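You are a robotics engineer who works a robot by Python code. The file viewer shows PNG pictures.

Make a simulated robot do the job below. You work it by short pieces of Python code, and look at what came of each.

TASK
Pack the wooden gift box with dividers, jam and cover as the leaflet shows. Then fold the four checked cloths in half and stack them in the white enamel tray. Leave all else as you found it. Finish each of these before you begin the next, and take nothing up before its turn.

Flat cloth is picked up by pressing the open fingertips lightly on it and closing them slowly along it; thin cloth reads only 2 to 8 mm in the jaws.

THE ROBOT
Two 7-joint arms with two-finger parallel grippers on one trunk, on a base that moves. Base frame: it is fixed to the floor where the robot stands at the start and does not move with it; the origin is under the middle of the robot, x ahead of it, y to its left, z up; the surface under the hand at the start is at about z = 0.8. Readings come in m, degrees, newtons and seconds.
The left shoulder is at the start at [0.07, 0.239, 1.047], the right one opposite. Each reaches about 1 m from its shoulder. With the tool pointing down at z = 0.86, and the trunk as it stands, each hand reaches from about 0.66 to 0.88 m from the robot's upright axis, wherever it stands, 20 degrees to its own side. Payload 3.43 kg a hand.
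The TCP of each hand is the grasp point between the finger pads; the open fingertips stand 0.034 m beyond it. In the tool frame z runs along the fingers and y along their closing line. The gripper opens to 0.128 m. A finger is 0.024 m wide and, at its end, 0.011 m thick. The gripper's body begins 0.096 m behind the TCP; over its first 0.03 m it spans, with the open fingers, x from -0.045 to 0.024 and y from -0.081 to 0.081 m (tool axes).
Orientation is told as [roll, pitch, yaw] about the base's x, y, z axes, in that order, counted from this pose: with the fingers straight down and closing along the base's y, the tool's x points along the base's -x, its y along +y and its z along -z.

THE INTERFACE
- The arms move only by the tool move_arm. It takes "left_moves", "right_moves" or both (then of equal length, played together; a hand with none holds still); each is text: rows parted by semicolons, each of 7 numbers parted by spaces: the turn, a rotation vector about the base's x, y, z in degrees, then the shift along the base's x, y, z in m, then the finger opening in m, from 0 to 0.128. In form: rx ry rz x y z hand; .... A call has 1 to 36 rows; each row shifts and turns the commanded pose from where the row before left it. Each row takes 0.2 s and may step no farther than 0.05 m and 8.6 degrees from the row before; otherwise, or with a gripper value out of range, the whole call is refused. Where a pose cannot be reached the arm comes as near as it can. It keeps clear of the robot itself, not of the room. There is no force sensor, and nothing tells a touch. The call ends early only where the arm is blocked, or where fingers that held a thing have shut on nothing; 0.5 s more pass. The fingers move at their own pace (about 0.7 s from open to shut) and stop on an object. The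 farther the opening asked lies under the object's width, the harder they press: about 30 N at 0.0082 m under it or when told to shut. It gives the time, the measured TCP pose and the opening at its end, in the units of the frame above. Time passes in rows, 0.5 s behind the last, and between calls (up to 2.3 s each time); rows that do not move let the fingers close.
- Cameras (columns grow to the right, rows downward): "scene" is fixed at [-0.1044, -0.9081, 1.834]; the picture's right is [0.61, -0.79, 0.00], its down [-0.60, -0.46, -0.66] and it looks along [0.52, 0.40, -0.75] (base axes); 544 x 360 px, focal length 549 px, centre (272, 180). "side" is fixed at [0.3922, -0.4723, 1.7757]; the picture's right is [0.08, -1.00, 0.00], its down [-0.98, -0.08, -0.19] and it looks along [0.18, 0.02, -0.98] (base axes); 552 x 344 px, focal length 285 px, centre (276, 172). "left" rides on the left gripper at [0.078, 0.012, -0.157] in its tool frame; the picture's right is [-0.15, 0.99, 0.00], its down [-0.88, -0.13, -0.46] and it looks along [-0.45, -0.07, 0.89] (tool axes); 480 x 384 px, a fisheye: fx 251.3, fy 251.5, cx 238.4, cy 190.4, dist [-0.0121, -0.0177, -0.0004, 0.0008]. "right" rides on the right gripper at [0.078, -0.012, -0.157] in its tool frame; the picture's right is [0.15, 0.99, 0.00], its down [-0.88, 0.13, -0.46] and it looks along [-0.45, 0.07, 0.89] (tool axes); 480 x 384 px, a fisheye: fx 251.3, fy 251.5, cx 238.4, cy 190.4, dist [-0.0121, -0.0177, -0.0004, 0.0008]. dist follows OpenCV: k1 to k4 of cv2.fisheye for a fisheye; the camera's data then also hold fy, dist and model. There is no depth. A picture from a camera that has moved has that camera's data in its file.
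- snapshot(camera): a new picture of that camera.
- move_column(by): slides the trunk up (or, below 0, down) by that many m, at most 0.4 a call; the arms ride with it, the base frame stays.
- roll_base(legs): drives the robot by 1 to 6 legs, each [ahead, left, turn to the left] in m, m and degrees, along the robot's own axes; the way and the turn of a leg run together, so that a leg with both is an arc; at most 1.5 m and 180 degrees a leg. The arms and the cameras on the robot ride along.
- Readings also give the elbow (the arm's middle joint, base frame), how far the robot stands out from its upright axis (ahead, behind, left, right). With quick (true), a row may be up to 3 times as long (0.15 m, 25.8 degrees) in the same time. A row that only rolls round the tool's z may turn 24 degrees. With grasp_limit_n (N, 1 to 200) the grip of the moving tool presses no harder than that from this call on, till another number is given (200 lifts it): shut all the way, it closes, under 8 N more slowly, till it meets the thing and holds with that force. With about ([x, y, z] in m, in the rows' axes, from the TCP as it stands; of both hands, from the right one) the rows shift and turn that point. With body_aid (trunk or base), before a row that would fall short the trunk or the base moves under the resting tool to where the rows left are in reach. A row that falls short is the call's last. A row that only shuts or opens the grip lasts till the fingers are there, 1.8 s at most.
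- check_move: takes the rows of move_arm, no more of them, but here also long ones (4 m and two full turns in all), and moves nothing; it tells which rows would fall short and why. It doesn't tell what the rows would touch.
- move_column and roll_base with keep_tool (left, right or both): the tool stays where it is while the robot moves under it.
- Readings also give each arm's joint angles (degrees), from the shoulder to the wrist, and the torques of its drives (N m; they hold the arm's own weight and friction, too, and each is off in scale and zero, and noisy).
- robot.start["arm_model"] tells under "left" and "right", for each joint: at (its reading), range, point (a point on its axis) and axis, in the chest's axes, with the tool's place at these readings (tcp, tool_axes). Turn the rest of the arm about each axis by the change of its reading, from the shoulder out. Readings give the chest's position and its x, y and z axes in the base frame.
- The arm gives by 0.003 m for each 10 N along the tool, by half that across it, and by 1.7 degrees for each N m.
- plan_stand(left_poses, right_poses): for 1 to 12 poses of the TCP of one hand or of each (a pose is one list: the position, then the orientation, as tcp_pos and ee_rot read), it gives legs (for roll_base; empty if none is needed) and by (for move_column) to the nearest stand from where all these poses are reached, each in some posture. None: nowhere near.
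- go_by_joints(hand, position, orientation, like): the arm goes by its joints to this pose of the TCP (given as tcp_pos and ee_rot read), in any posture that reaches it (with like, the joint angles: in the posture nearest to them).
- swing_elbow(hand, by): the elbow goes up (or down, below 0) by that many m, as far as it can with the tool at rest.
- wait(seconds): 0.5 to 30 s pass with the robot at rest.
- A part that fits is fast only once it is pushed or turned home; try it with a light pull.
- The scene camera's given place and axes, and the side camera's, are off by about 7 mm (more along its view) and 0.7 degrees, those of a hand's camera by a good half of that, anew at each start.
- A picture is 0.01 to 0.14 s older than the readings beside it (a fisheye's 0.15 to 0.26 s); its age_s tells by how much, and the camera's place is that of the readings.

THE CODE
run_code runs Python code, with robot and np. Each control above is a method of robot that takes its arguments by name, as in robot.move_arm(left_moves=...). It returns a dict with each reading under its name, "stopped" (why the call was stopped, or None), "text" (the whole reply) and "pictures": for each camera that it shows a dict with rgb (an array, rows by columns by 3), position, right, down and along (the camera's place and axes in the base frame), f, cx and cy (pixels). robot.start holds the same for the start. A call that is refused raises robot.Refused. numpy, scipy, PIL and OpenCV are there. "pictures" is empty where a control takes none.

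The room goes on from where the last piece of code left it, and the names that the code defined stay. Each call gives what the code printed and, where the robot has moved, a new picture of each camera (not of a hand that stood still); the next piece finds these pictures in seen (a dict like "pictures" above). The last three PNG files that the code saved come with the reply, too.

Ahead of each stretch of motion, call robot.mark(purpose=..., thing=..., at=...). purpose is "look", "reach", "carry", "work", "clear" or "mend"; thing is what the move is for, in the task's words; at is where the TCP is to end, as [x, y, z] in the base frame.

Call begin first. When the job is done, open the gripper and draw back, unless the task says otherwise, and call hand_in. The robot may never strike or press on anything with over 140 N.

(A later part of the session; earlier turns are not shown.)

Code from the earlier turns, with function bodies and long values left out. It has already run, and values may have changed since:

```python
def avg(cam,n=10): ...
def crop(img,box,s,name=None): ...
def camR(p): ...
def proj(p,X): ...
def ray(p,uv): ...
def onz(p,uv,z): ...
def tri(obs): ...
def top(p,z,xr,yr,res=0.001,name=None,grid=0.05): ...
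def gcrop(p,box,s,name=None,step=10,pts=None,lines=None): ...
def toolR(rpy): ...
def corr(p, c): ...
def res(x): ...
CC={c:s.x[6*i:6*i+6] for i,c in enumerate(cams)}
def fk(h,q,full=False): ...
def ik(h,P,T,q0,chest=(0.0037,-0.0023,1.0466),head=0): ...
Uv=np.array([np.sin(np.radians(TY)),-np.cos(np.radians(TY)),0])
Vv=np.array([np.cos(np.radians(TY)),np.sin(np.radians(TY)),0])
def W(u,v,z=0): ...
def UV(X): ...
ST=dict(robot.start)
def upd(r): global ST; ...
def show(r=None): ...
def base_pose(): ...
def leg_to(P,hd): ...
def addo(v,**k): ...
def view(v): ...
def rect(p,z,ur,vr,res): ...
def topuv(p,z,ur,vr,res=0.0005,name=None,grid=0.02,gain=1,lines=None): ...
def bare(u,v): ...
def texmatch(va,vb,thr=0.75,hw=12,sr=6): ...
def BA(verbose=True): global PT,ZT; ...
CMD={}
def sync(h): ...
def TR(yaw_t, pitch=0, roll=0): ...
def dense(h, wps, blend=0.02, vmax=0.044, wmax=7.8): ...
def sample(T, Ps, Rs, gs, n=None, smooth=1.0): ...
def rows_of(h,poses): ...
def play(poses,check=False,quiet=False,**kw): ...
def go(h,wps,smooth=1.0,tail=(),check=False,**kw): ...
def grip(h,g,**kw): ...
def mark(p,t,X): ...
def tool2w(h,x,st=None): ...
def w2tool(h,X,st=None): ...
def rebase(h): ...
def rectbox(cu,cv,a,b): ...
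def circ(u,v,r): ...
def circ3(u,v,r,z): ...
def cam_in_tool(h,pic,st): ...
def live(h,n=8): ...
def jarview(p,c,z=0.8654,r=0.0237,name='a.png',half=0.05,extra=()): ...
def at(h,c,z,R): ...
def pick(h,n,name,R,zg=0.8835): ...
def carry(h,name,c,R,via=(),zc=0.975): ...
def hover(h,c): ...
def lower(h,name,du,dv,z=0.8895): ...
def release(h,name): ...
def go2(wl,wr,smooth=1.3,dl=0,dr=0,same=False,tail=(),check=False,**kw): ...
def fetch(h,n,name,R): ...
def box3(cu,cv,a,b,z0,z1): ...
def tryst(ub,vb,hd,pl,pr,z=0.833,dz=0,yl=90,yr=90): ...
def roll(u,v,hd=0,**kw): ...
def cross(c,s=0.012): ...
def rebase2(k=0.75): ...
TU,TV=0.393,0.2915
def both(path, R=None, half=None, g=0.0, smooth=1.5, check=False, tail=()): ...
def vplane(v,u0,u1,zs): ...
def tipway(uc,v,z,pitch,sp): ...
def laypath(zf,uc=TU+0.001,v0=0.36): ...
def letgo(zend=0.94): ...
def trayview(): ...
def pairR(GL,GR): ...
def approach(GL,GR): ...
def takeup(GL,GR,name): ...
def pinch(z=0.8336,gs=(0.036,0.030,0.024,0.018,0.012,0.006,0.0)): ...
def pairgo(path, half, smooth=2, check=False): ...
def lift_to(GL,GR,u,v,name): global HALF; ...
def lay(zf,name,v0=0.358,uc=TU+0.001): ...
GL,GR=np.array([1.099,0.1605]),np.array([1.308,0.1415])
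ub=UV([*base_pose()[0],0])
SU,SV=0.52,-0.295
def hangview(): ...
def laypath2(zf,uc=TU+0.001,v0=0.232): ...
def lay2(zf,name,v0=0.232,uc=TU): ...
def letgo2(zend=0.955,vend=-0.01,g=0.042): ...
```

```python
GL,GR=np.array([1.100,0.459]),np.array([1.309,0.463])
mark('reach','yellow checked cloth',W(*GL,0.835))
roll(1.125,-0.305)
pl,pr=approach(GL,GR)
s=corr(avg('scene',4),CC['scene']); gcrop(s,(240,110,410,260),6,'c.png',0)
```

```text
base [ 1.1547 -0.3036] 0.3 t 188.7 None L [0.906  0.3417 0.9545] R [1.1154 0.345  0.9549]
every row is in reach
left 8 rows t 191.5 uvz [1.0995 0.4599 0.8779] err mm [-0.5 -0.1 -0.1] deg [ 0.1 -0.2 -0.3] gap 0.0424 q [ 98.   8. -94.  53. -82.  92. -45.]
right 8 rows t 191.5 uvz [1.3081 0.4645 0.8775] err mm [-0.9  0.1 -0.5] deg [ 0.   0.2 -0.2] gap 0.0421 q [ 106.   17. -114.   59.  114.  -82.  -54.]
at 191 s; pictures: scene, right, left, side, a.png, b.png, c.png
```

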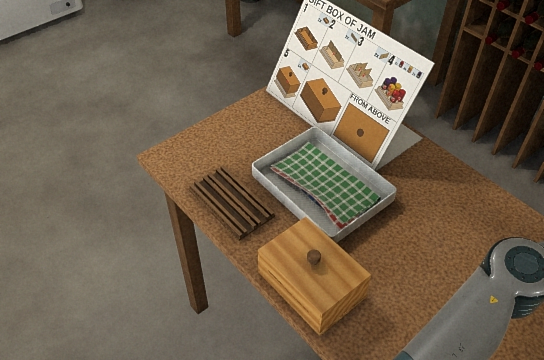

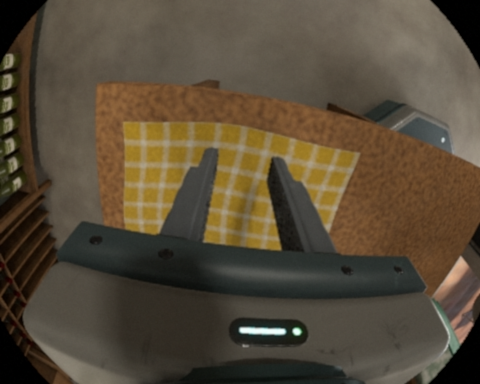

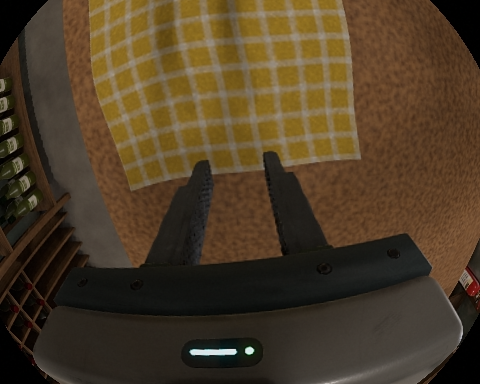

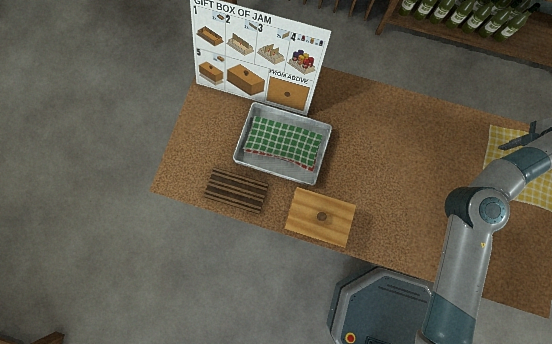

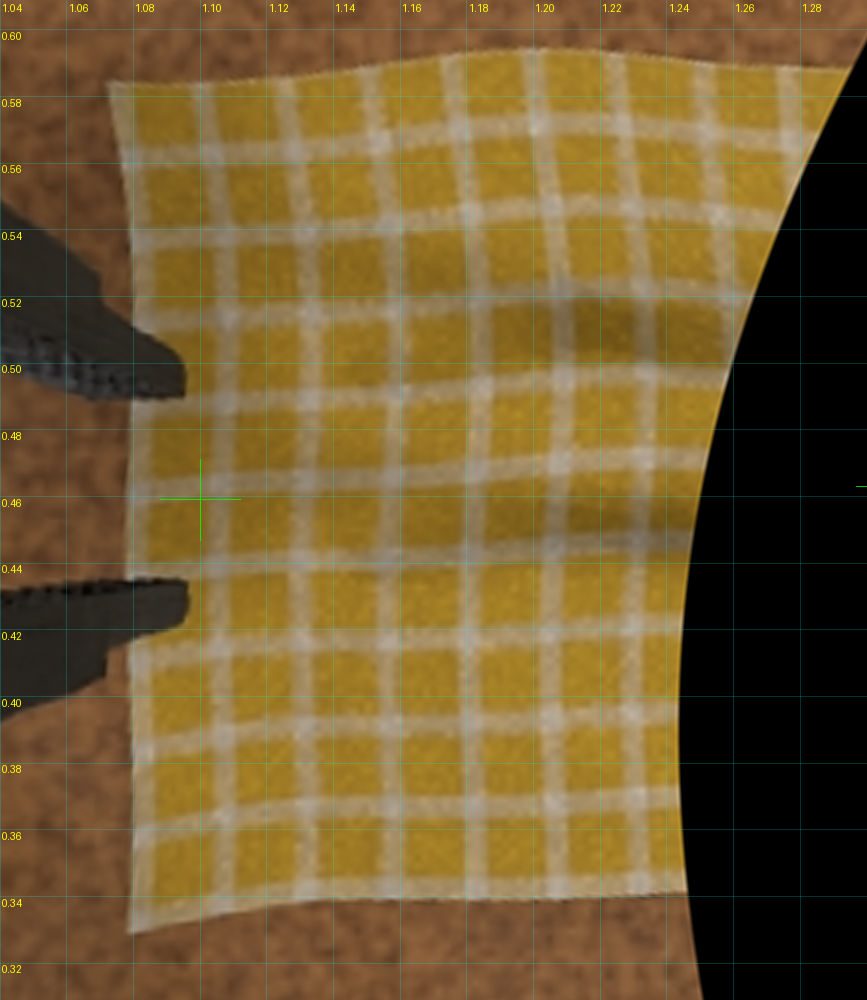

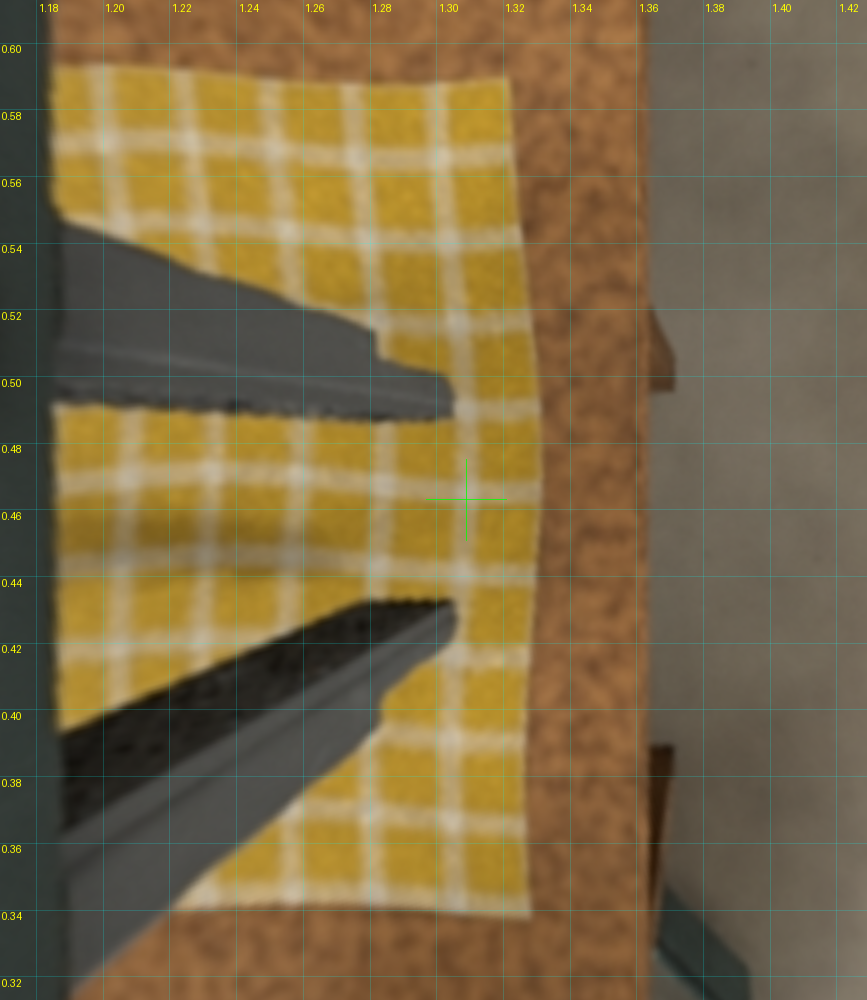

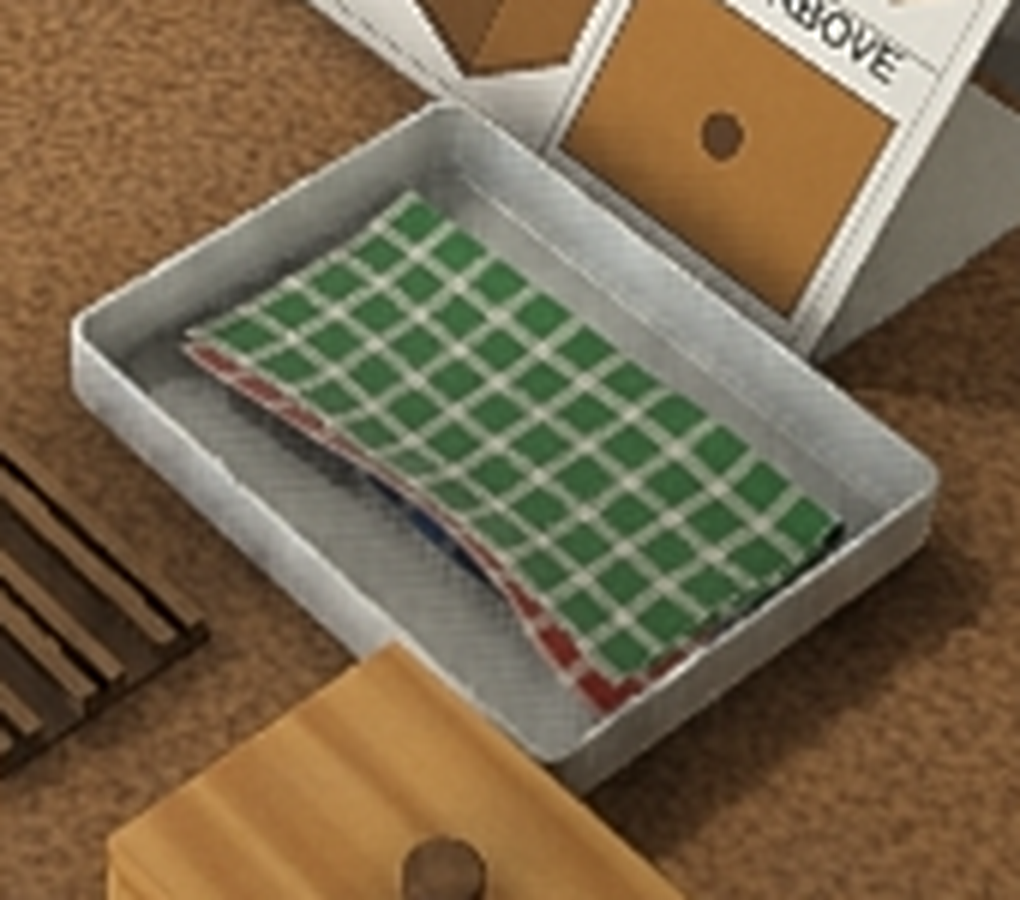

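```python
GL,GR=np.array([1.100,0.4595]),np.array([1.309,0.4625])
takeup(GL,GR,'yellow checked cloth')
```

```text
left 5 rows t 193.2 uvz [1.0994 0.4608 0.8353] err mm [-0.6  0.3  2.8] deg [ 0.1 -0.  -0. ] gap 0.0416 q [ 95.   8. -95.  53. -84.  89. -44.]
right 5 rows t 193.2 uvz [1.3089 0.4636 0.8343] err mm [-0.1 -0.3  1.8] deg [0.1 0.1 0.1] gap 0.0421 q [ 104.   17. -116.   60.  112.  -78.  -53.]
left 7 rows t 195.6 uvz [1.0996 0.4607 0.8353] err mm [-0.4  0.2  1.7] deg [ 0.3 -0.2  0.2] gap 0.0021 q [ 95.   8. -95.  53. -84.  89. -44.]
right 7 rows t 195.6 uvz [1.309  0.4639 0.8345] err mm [0.  0.  0.9] deg [0.1 0.2 0.1] gap 0.0021 q [ 104.   17. -116.   60.  112.  -78.  -53.]
at 196 s; pictures: scene, right, left, side, a.png, b.png
```

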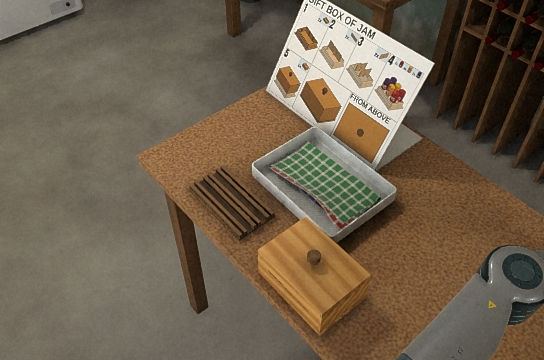

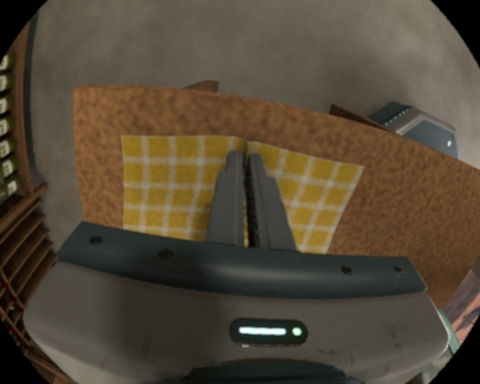

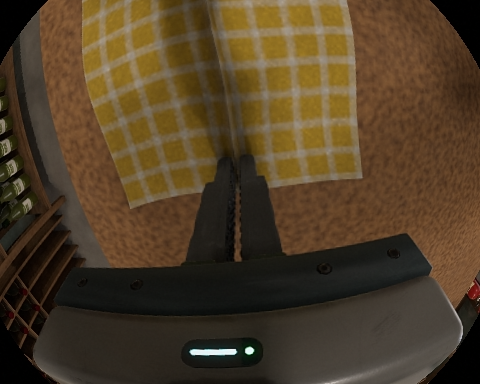

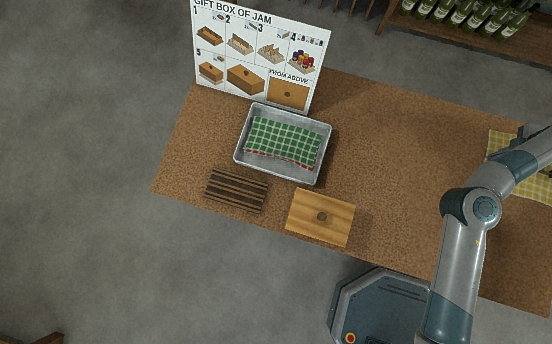

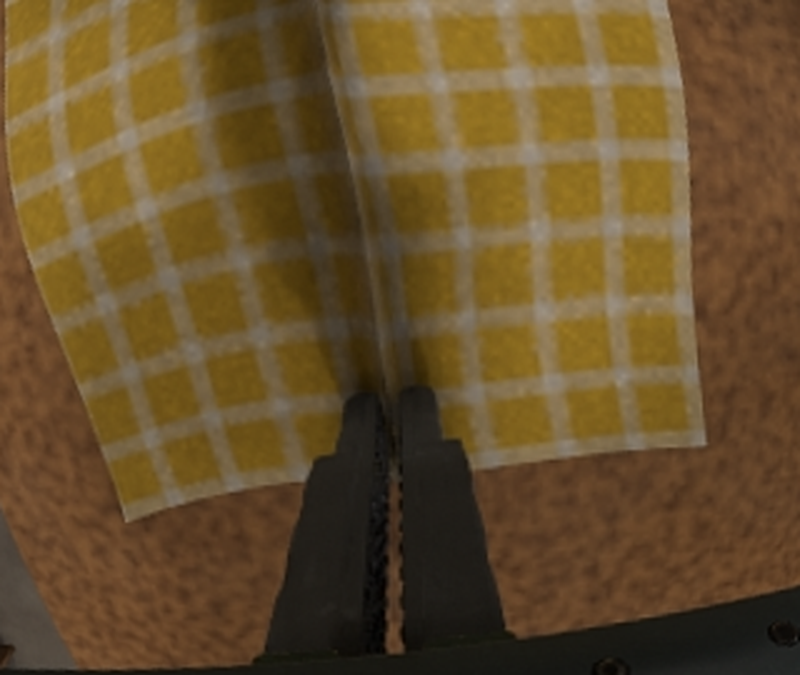

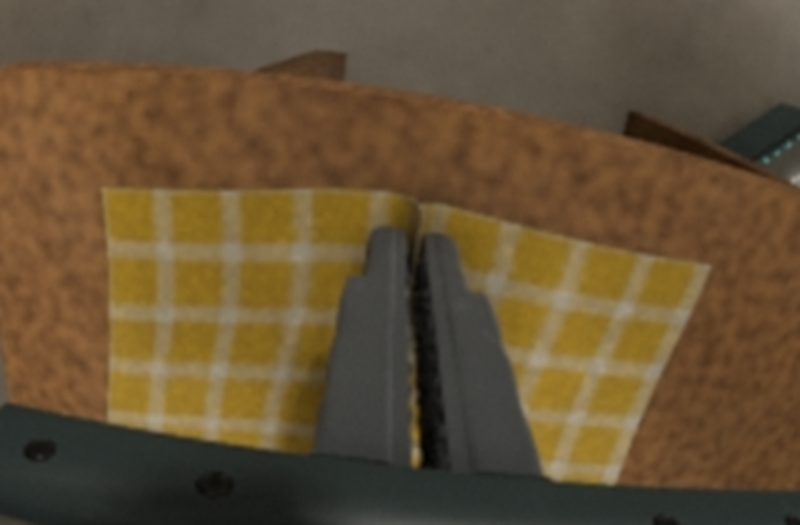

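```python
ub=UV([*base_pose()[0],0]); SU,SV=0.52,-0.298
lift_to(GL,GR,TU+ub[0]-SU,0.228+ub[1]-SV,'yellow checked cloth')
roll(SU,SV)
hangview()
```

```text
every row is in reach
left 16 rows t 200.0 uvz [0.923  0.2236 1.0204] err mm [-0.3  0.1  0.4] deg [0.1 0.2 0. ] gap 0.0021 q [113.  44. -87. 109. -68. 103. -23.]
right 16 rows t 200.0 uvz [1.1318 0.2236 1.0204] err mm [-0.5 -0.2  0.4] deg [ 0.2  0.1 -0.1] gap 0.0021 q [ 127.   12. -106.   97.  126.  -80.  -14.]
base [ 0.5188 -0.2987] 0.5 t 203.7 None L [0.2879 0.2256 1.0207] R [0.4968 0.2264 1.0208]
[0.3924 0.226  1.0208]
at 204 s; pictures: scene, right, left, side, a.png, b.png
```

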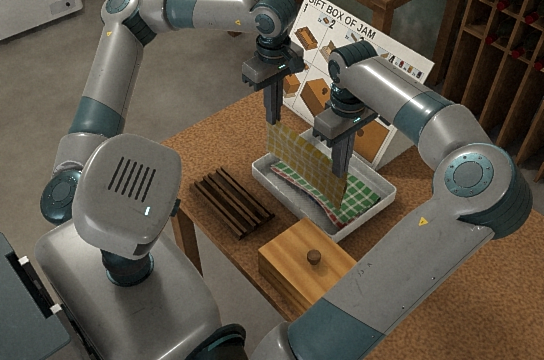

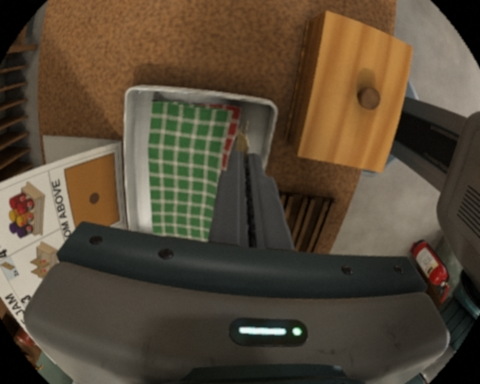

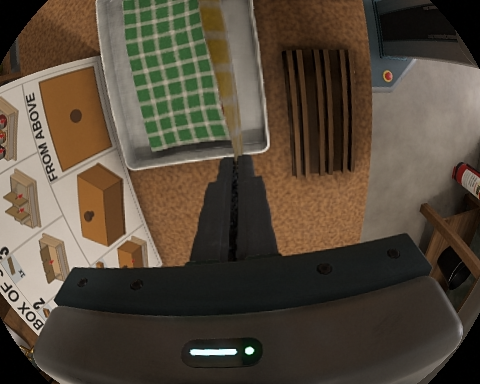

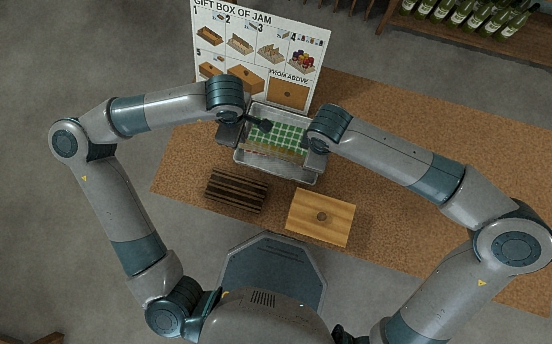

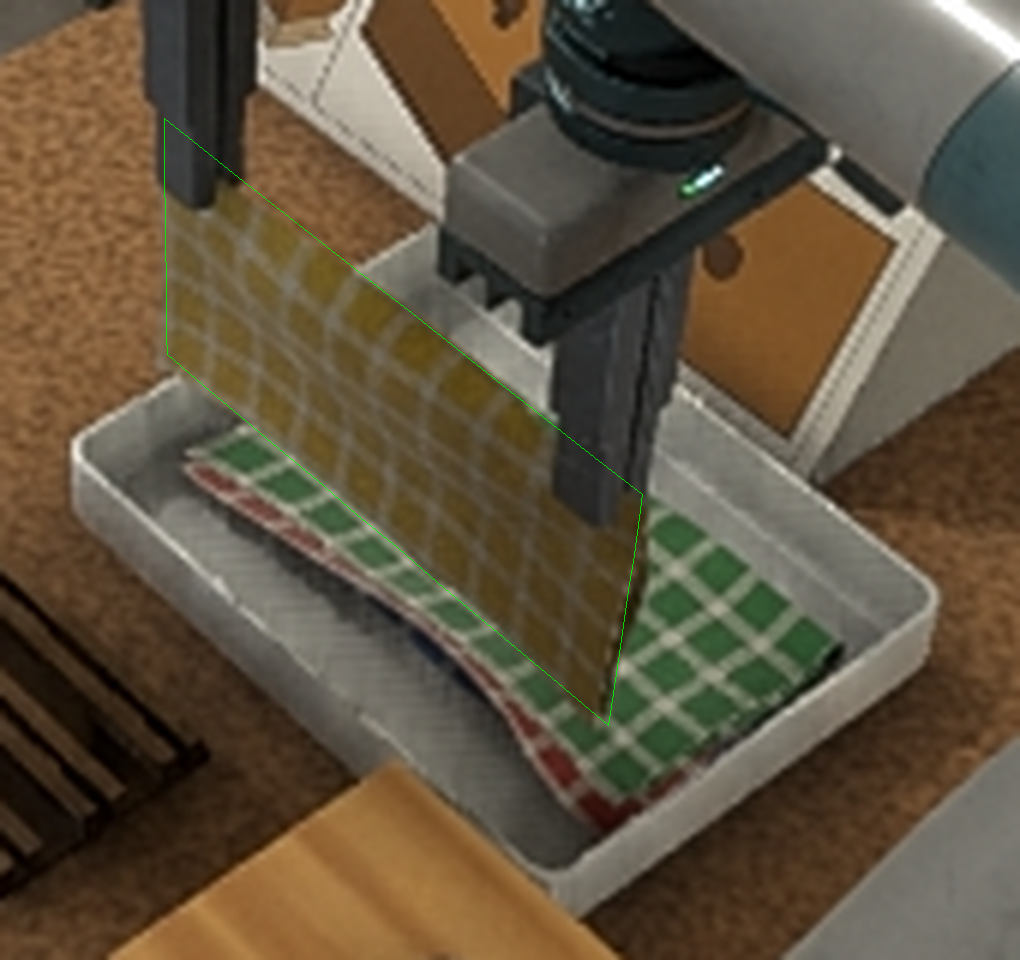

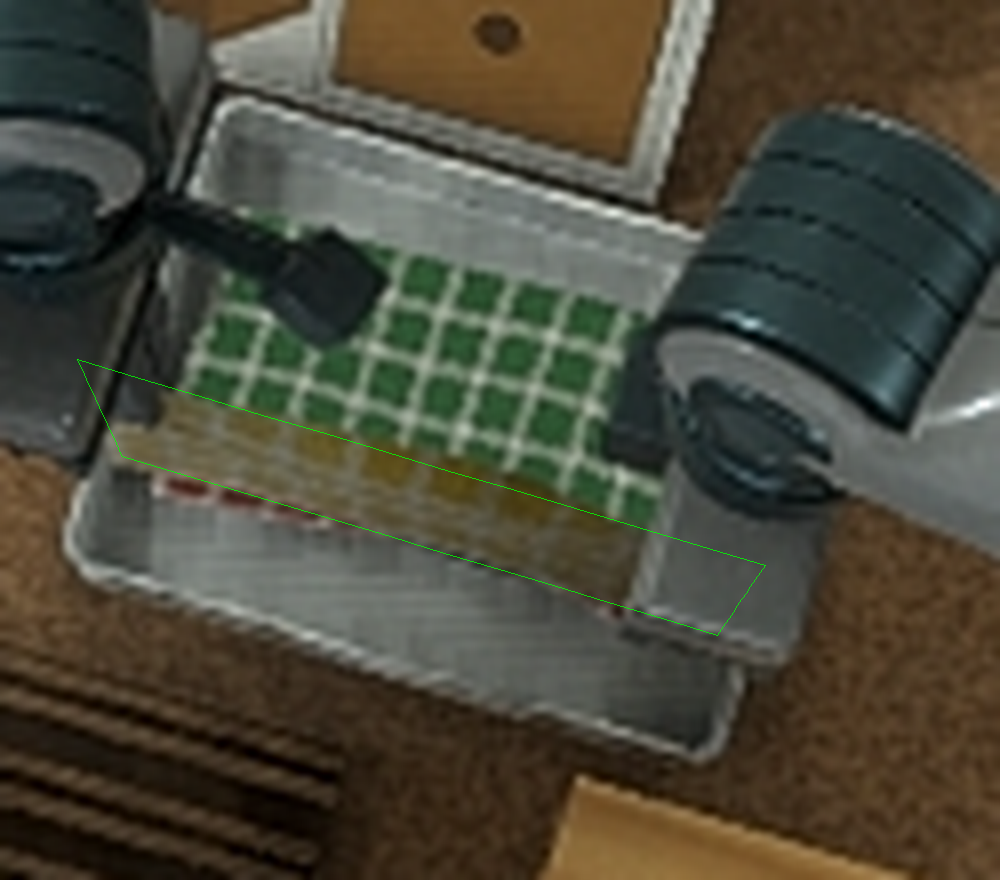

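```python
lay2(0.816,'yellow checked cloth',v0=0.235,uc=TU+0.001)
_=trayview()
```

```text
every row is in reach
left 13 rows t 207.2 uvz [0.2885 0.357  0.8609] err mm [-1.  -0.3 -0.5] deg [-0.  -0.1  0.2] gap 0.0021 q [ 96.  31. -94.  75. -74. 102. -46.]
right 13 rows t 207.2 uvz [0.4974 0.358  0.8613] err mm [-1.2  0.3  0. ] deg [-0.1 -0.2  0. ] gap 0.0021 q [ 104.    3. -111.   60.  125.  -90.  -38.]
at 207 s; pictures: scene, right, left, side, a.png, b.png, c.png
```

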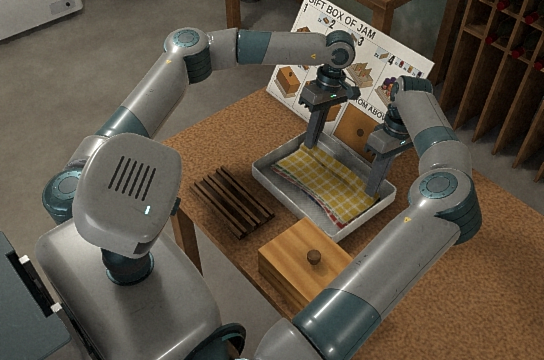

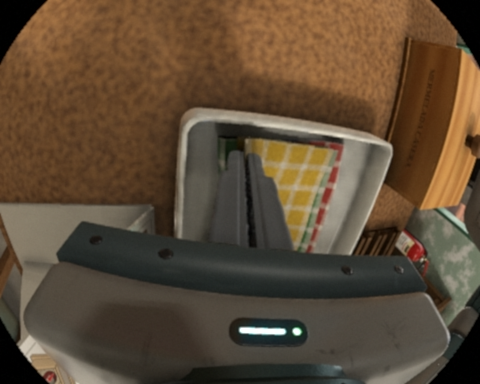

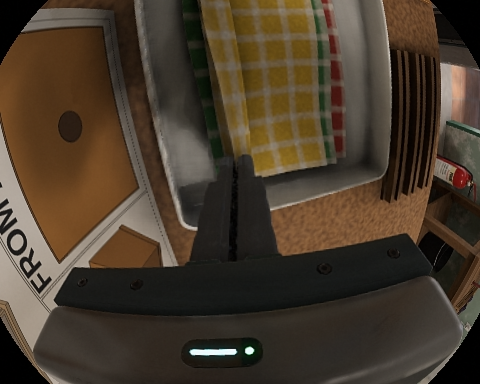

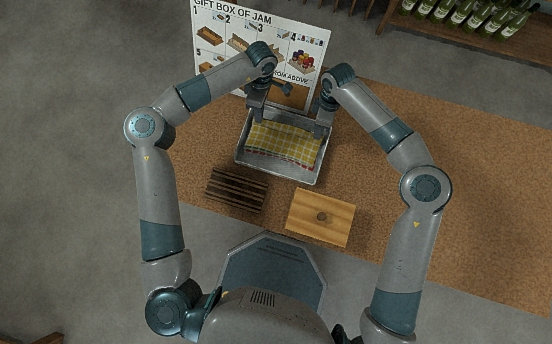

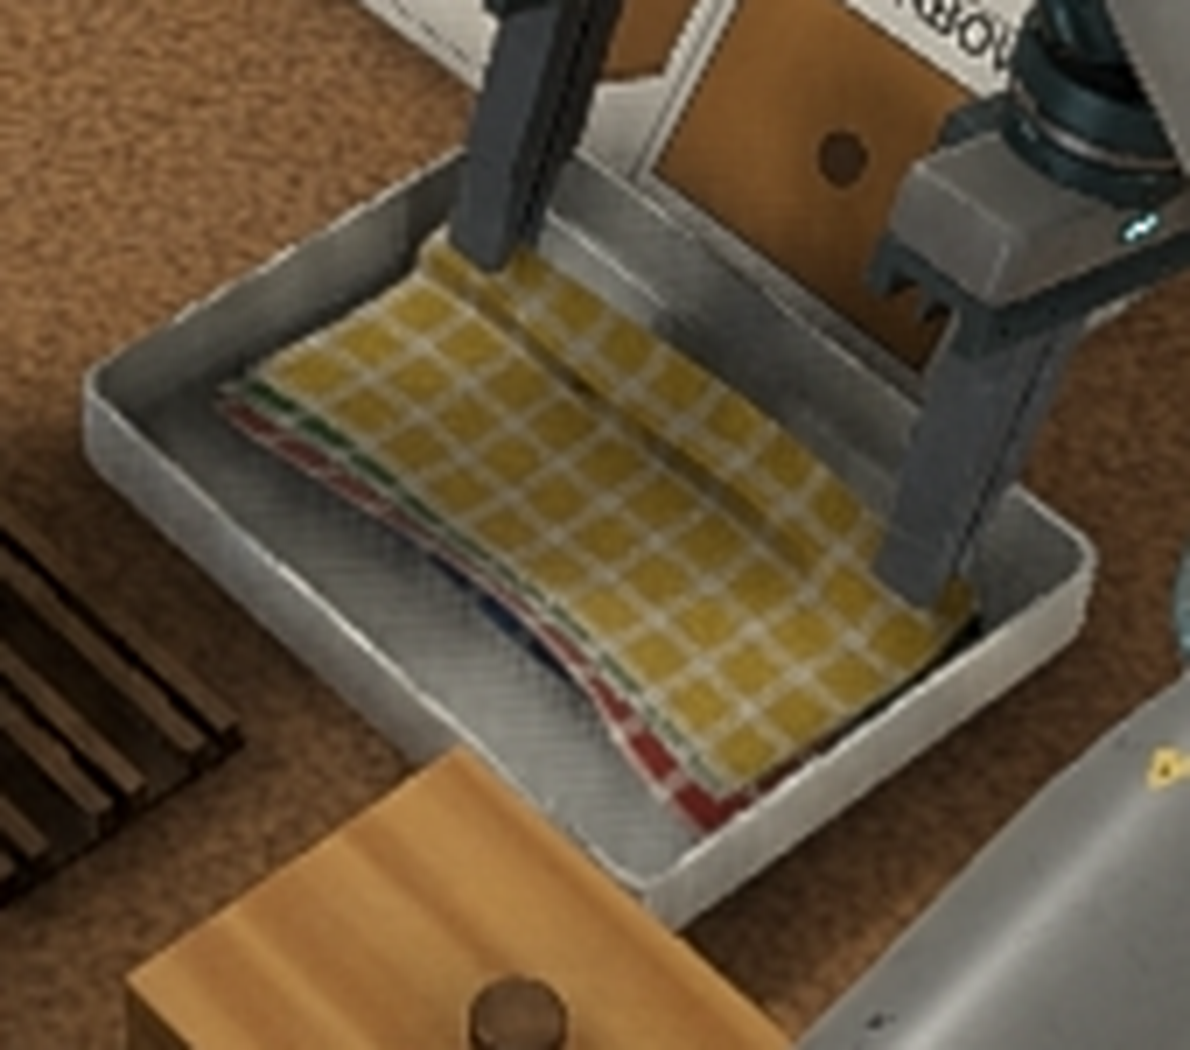

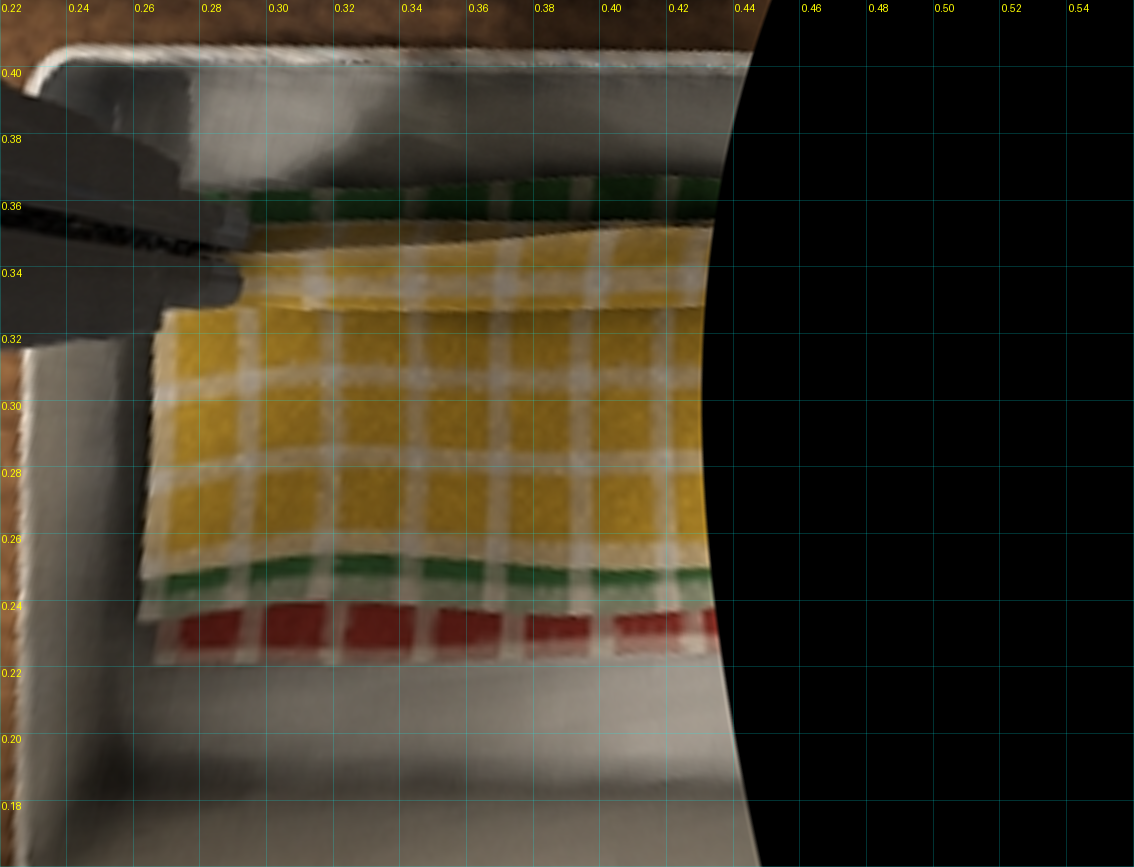

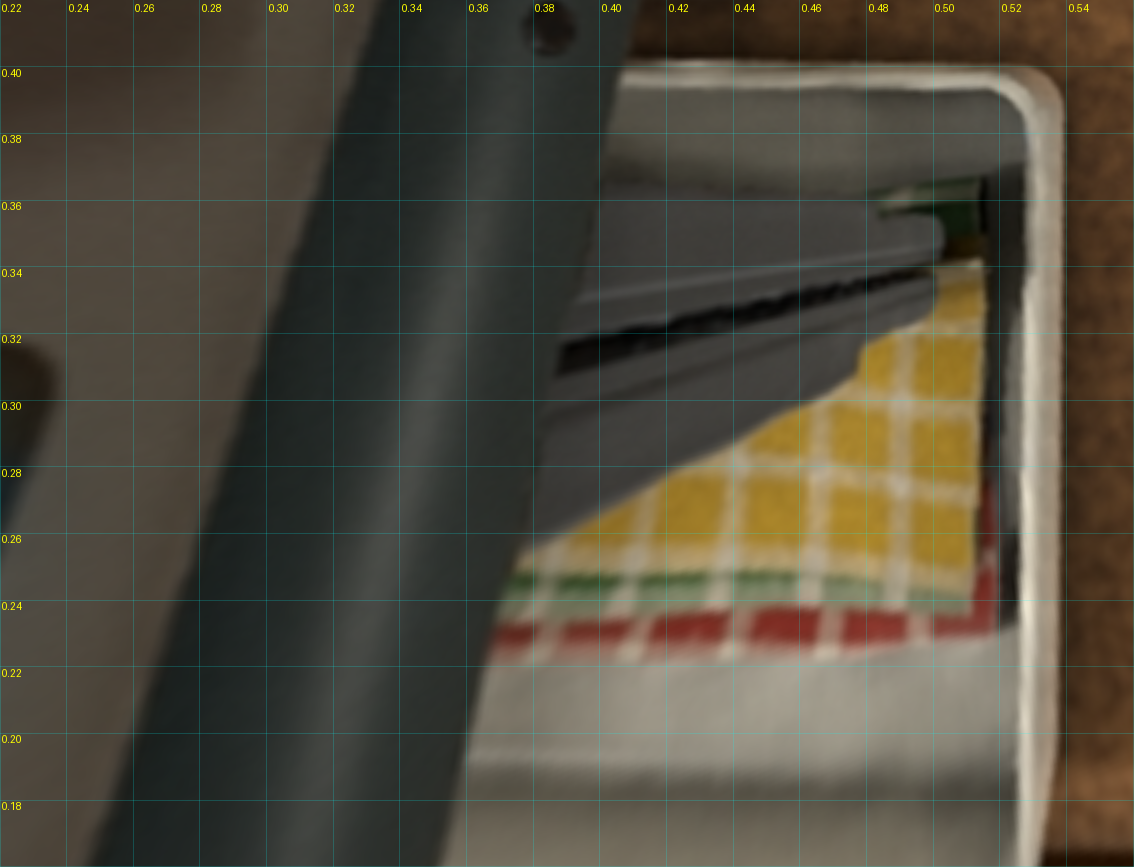

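```python
mark('work','yellow checked cloth',CMD['left'][0]+0.012*Vv)
go2(*[[(CMD[h][0]+0.012*Vv+[0,0,0.001],None,0,0.007)] for h in('left','right')],same=True,smooth=0.6)
_=trayview()
```

```text
left 3 rows t 208.3 uvz [0.2888 0.369  0.8622] err mm [-0.7 -0.3 -0.2] deg [ 0.1 -0.   0.2] gap 0.0021 q [ 96.  29. -94.  71. -74. 102. -48.]
right 3 rows t 208.3 uvz [0.4977 0.3696 0.8624] err mm [-0.8 -0.1  0.1] deg [-0.1 -0.2  0. ] gap 0.0021 q [ 103.    2. -111.   56.  124.  -91.  -40.]
at 208 s; pictures: scene, right, left, side, a.png, b.png, c.png
```

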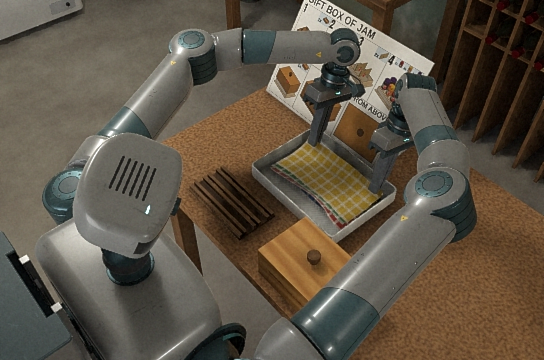

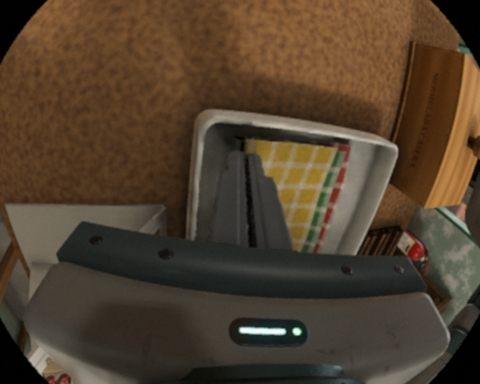

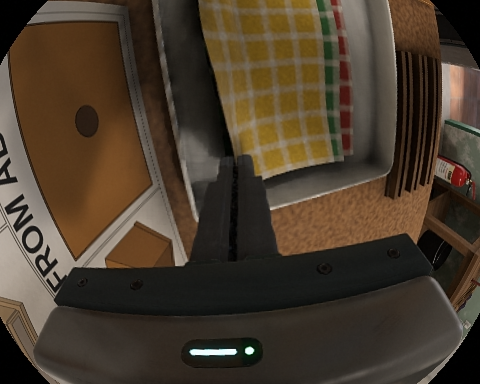

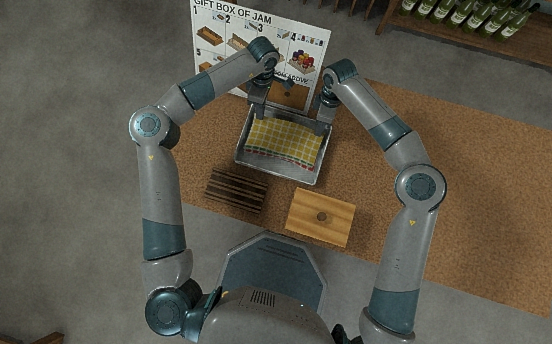

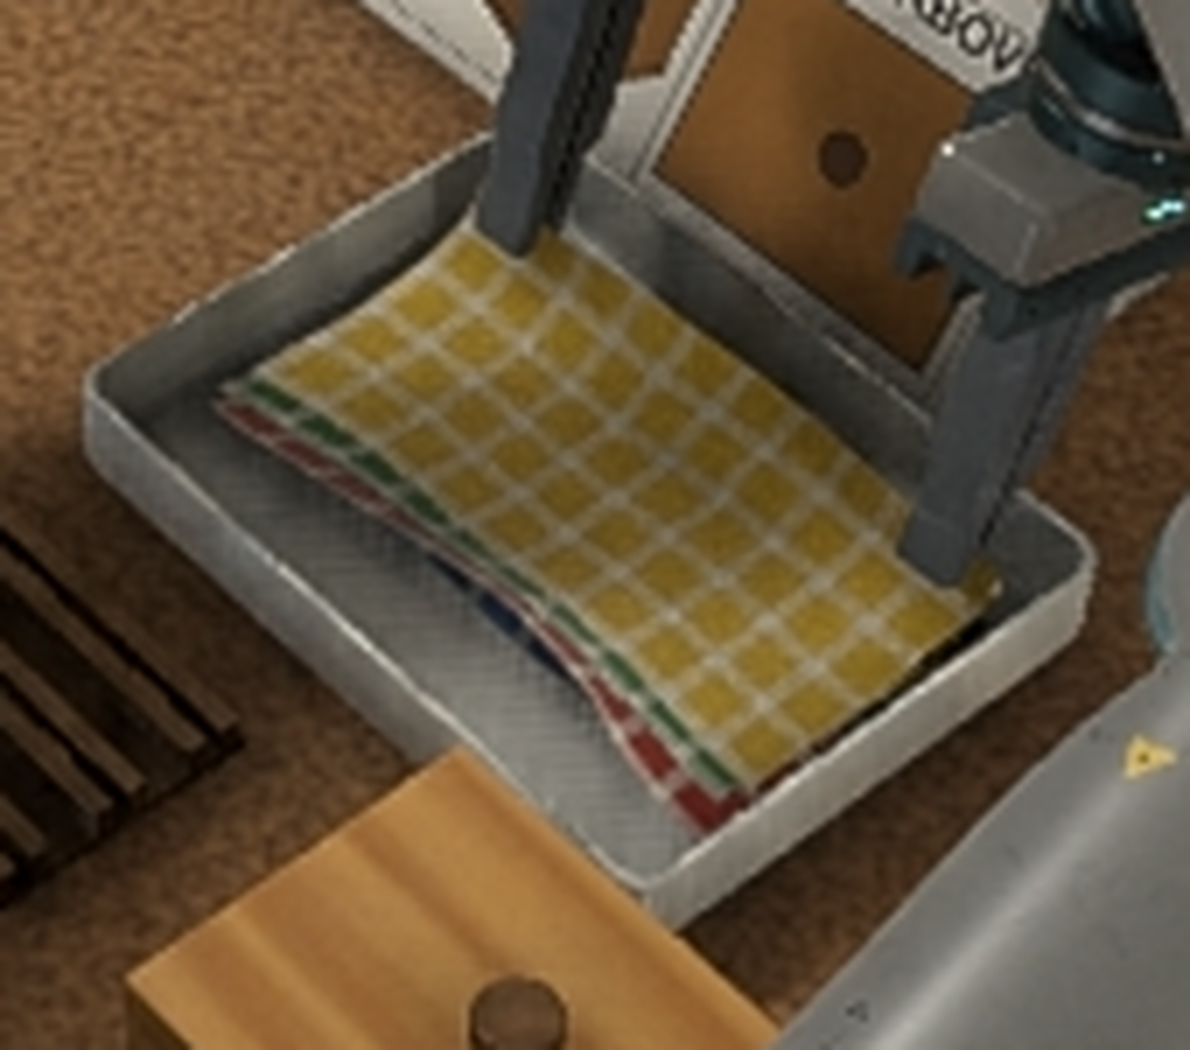

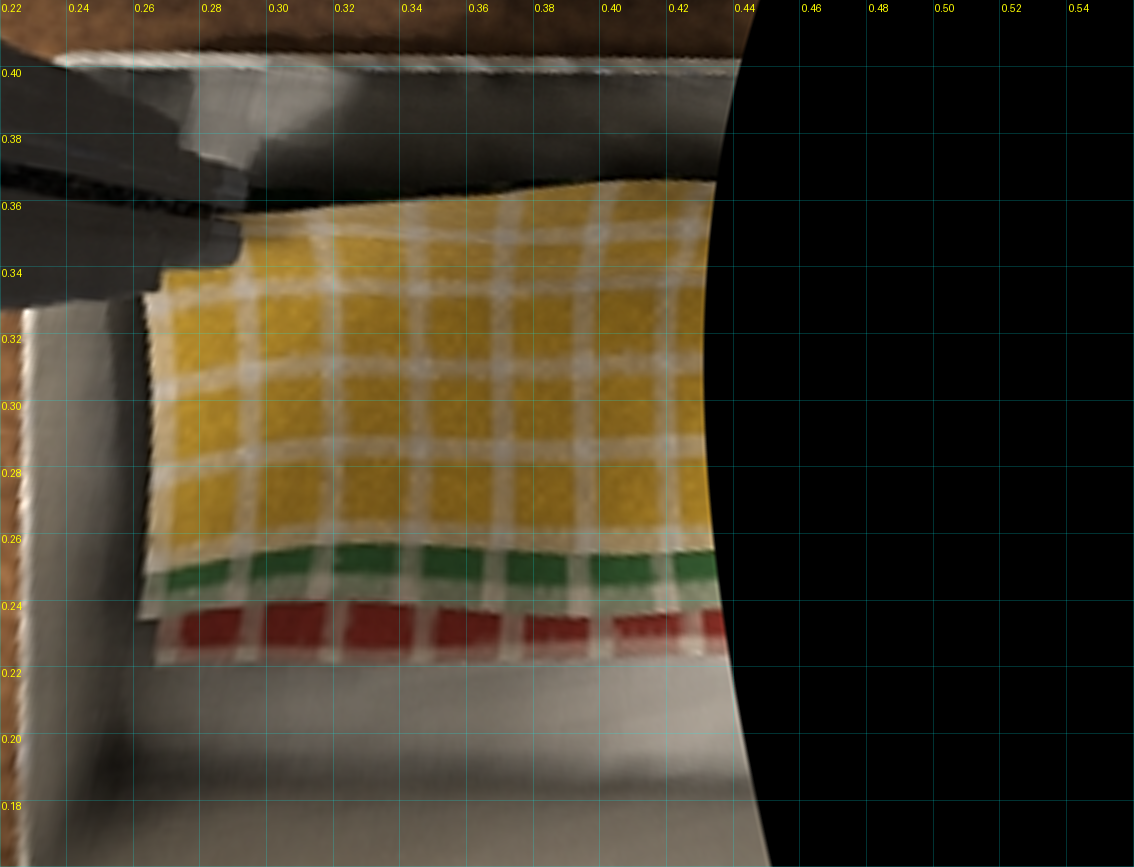

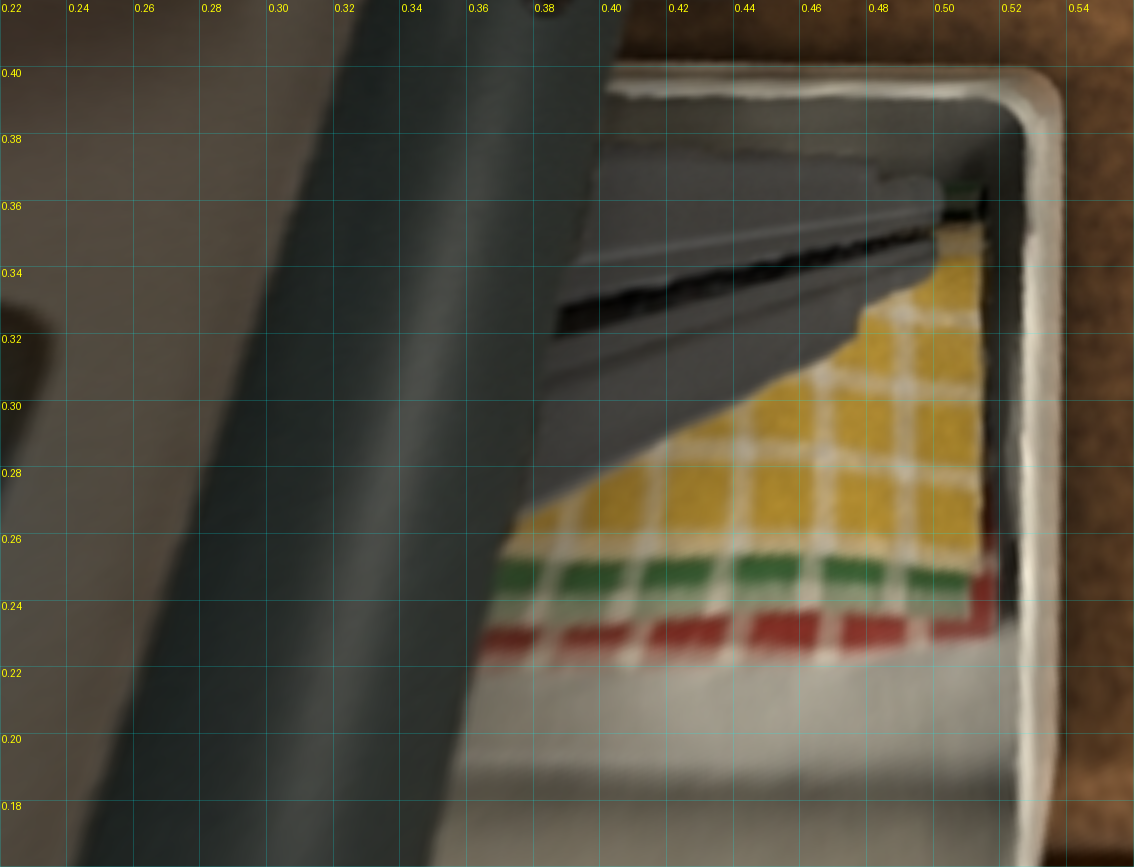

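```python
mark('clear','yellow checked cloth',W(0.22,0.25,1.03))
play({h:[(CMD[h][0],CMD[h][1],0.018)] for h in('left','right')},quiet=True)
w={}
for h,du in(('left',-0.06),('right',0.07)):
    P,R,_=CMD[h]
    w[h]=[(P+0.007*Vv+[0,0,0.007],R,0.018,0.007),(P+0.017*Vv+[0,0,0.023],R,0.018,0.010),(P+0.017*Vv+[0,0,0.042],R,0.018,0.02),(np.r_[(P-0.02*Vv)[:2],0.965],TR(90),0.03,0.035),(np.r_[(P-0.11*Vv+du*Uv)[:2],1.03],TR(90),0.10,0.04)]
go2(w['left'],w['right'],same=True,smooth=1.0)
```

```text
left 11 rows t 212.0 uvz [0.2285 0.2593 1.0294] err mm [-1.  -0.  -0.6] deg [ 0.1 -0.   0. ] gap 0.0998 q [116.  48. -92. 102. -69. 103. -35.]
right 11 rows t 212.0 uvz [0.5673 0.2595 1.0302] err mm [-1.2 -0.2  0.2] deg [-0.1 -0.1  0. ] gap 0.1004 q [ 128.   20. -109.   96.  124.  -83.  -21.]
at 212 s; pictures: scene, right, left, side
```

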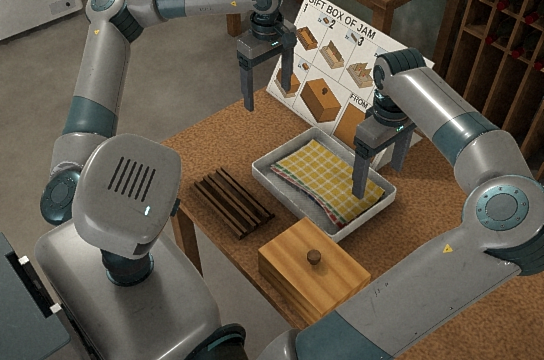

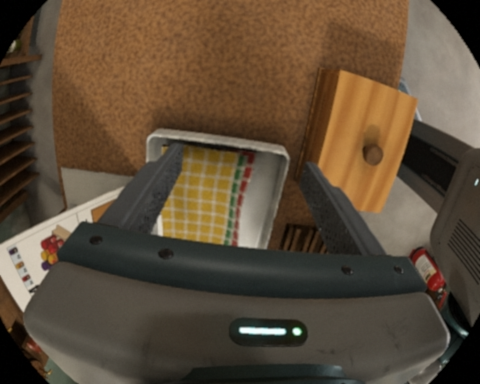

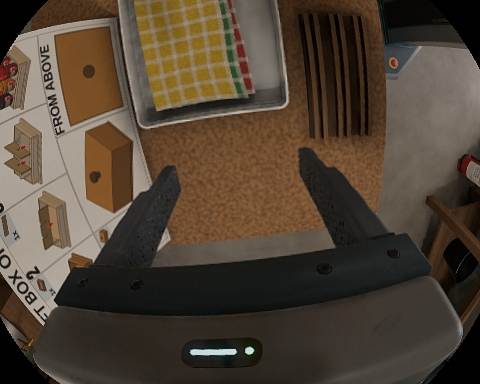

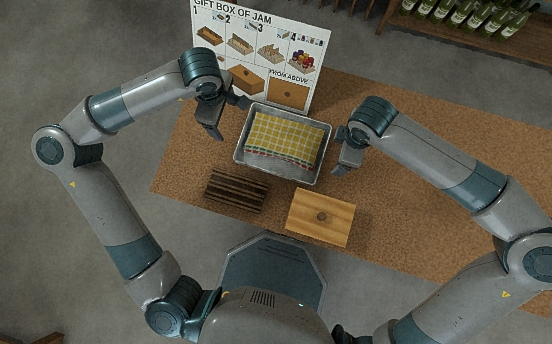

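```python
s=corr(avg('scene',8),CC['scene']); d=corr(avg('side',8),CC['side']); pl=live('left',4); pr=live('right',4)
gcrop(s,(180,100,410,345),5,'a.png',0)
topuv(pl,0.818,(0.22,0.56),(0.16,0.42),0.0003,'b.png',0.02,1.2)
topuv(pr,0.818,(0.22,0.70),(0.0,0.42),0.0004,'c.png',0.02,1.1)
```

```text
at 212 s; pictures: a.png, b.png, c.png
```

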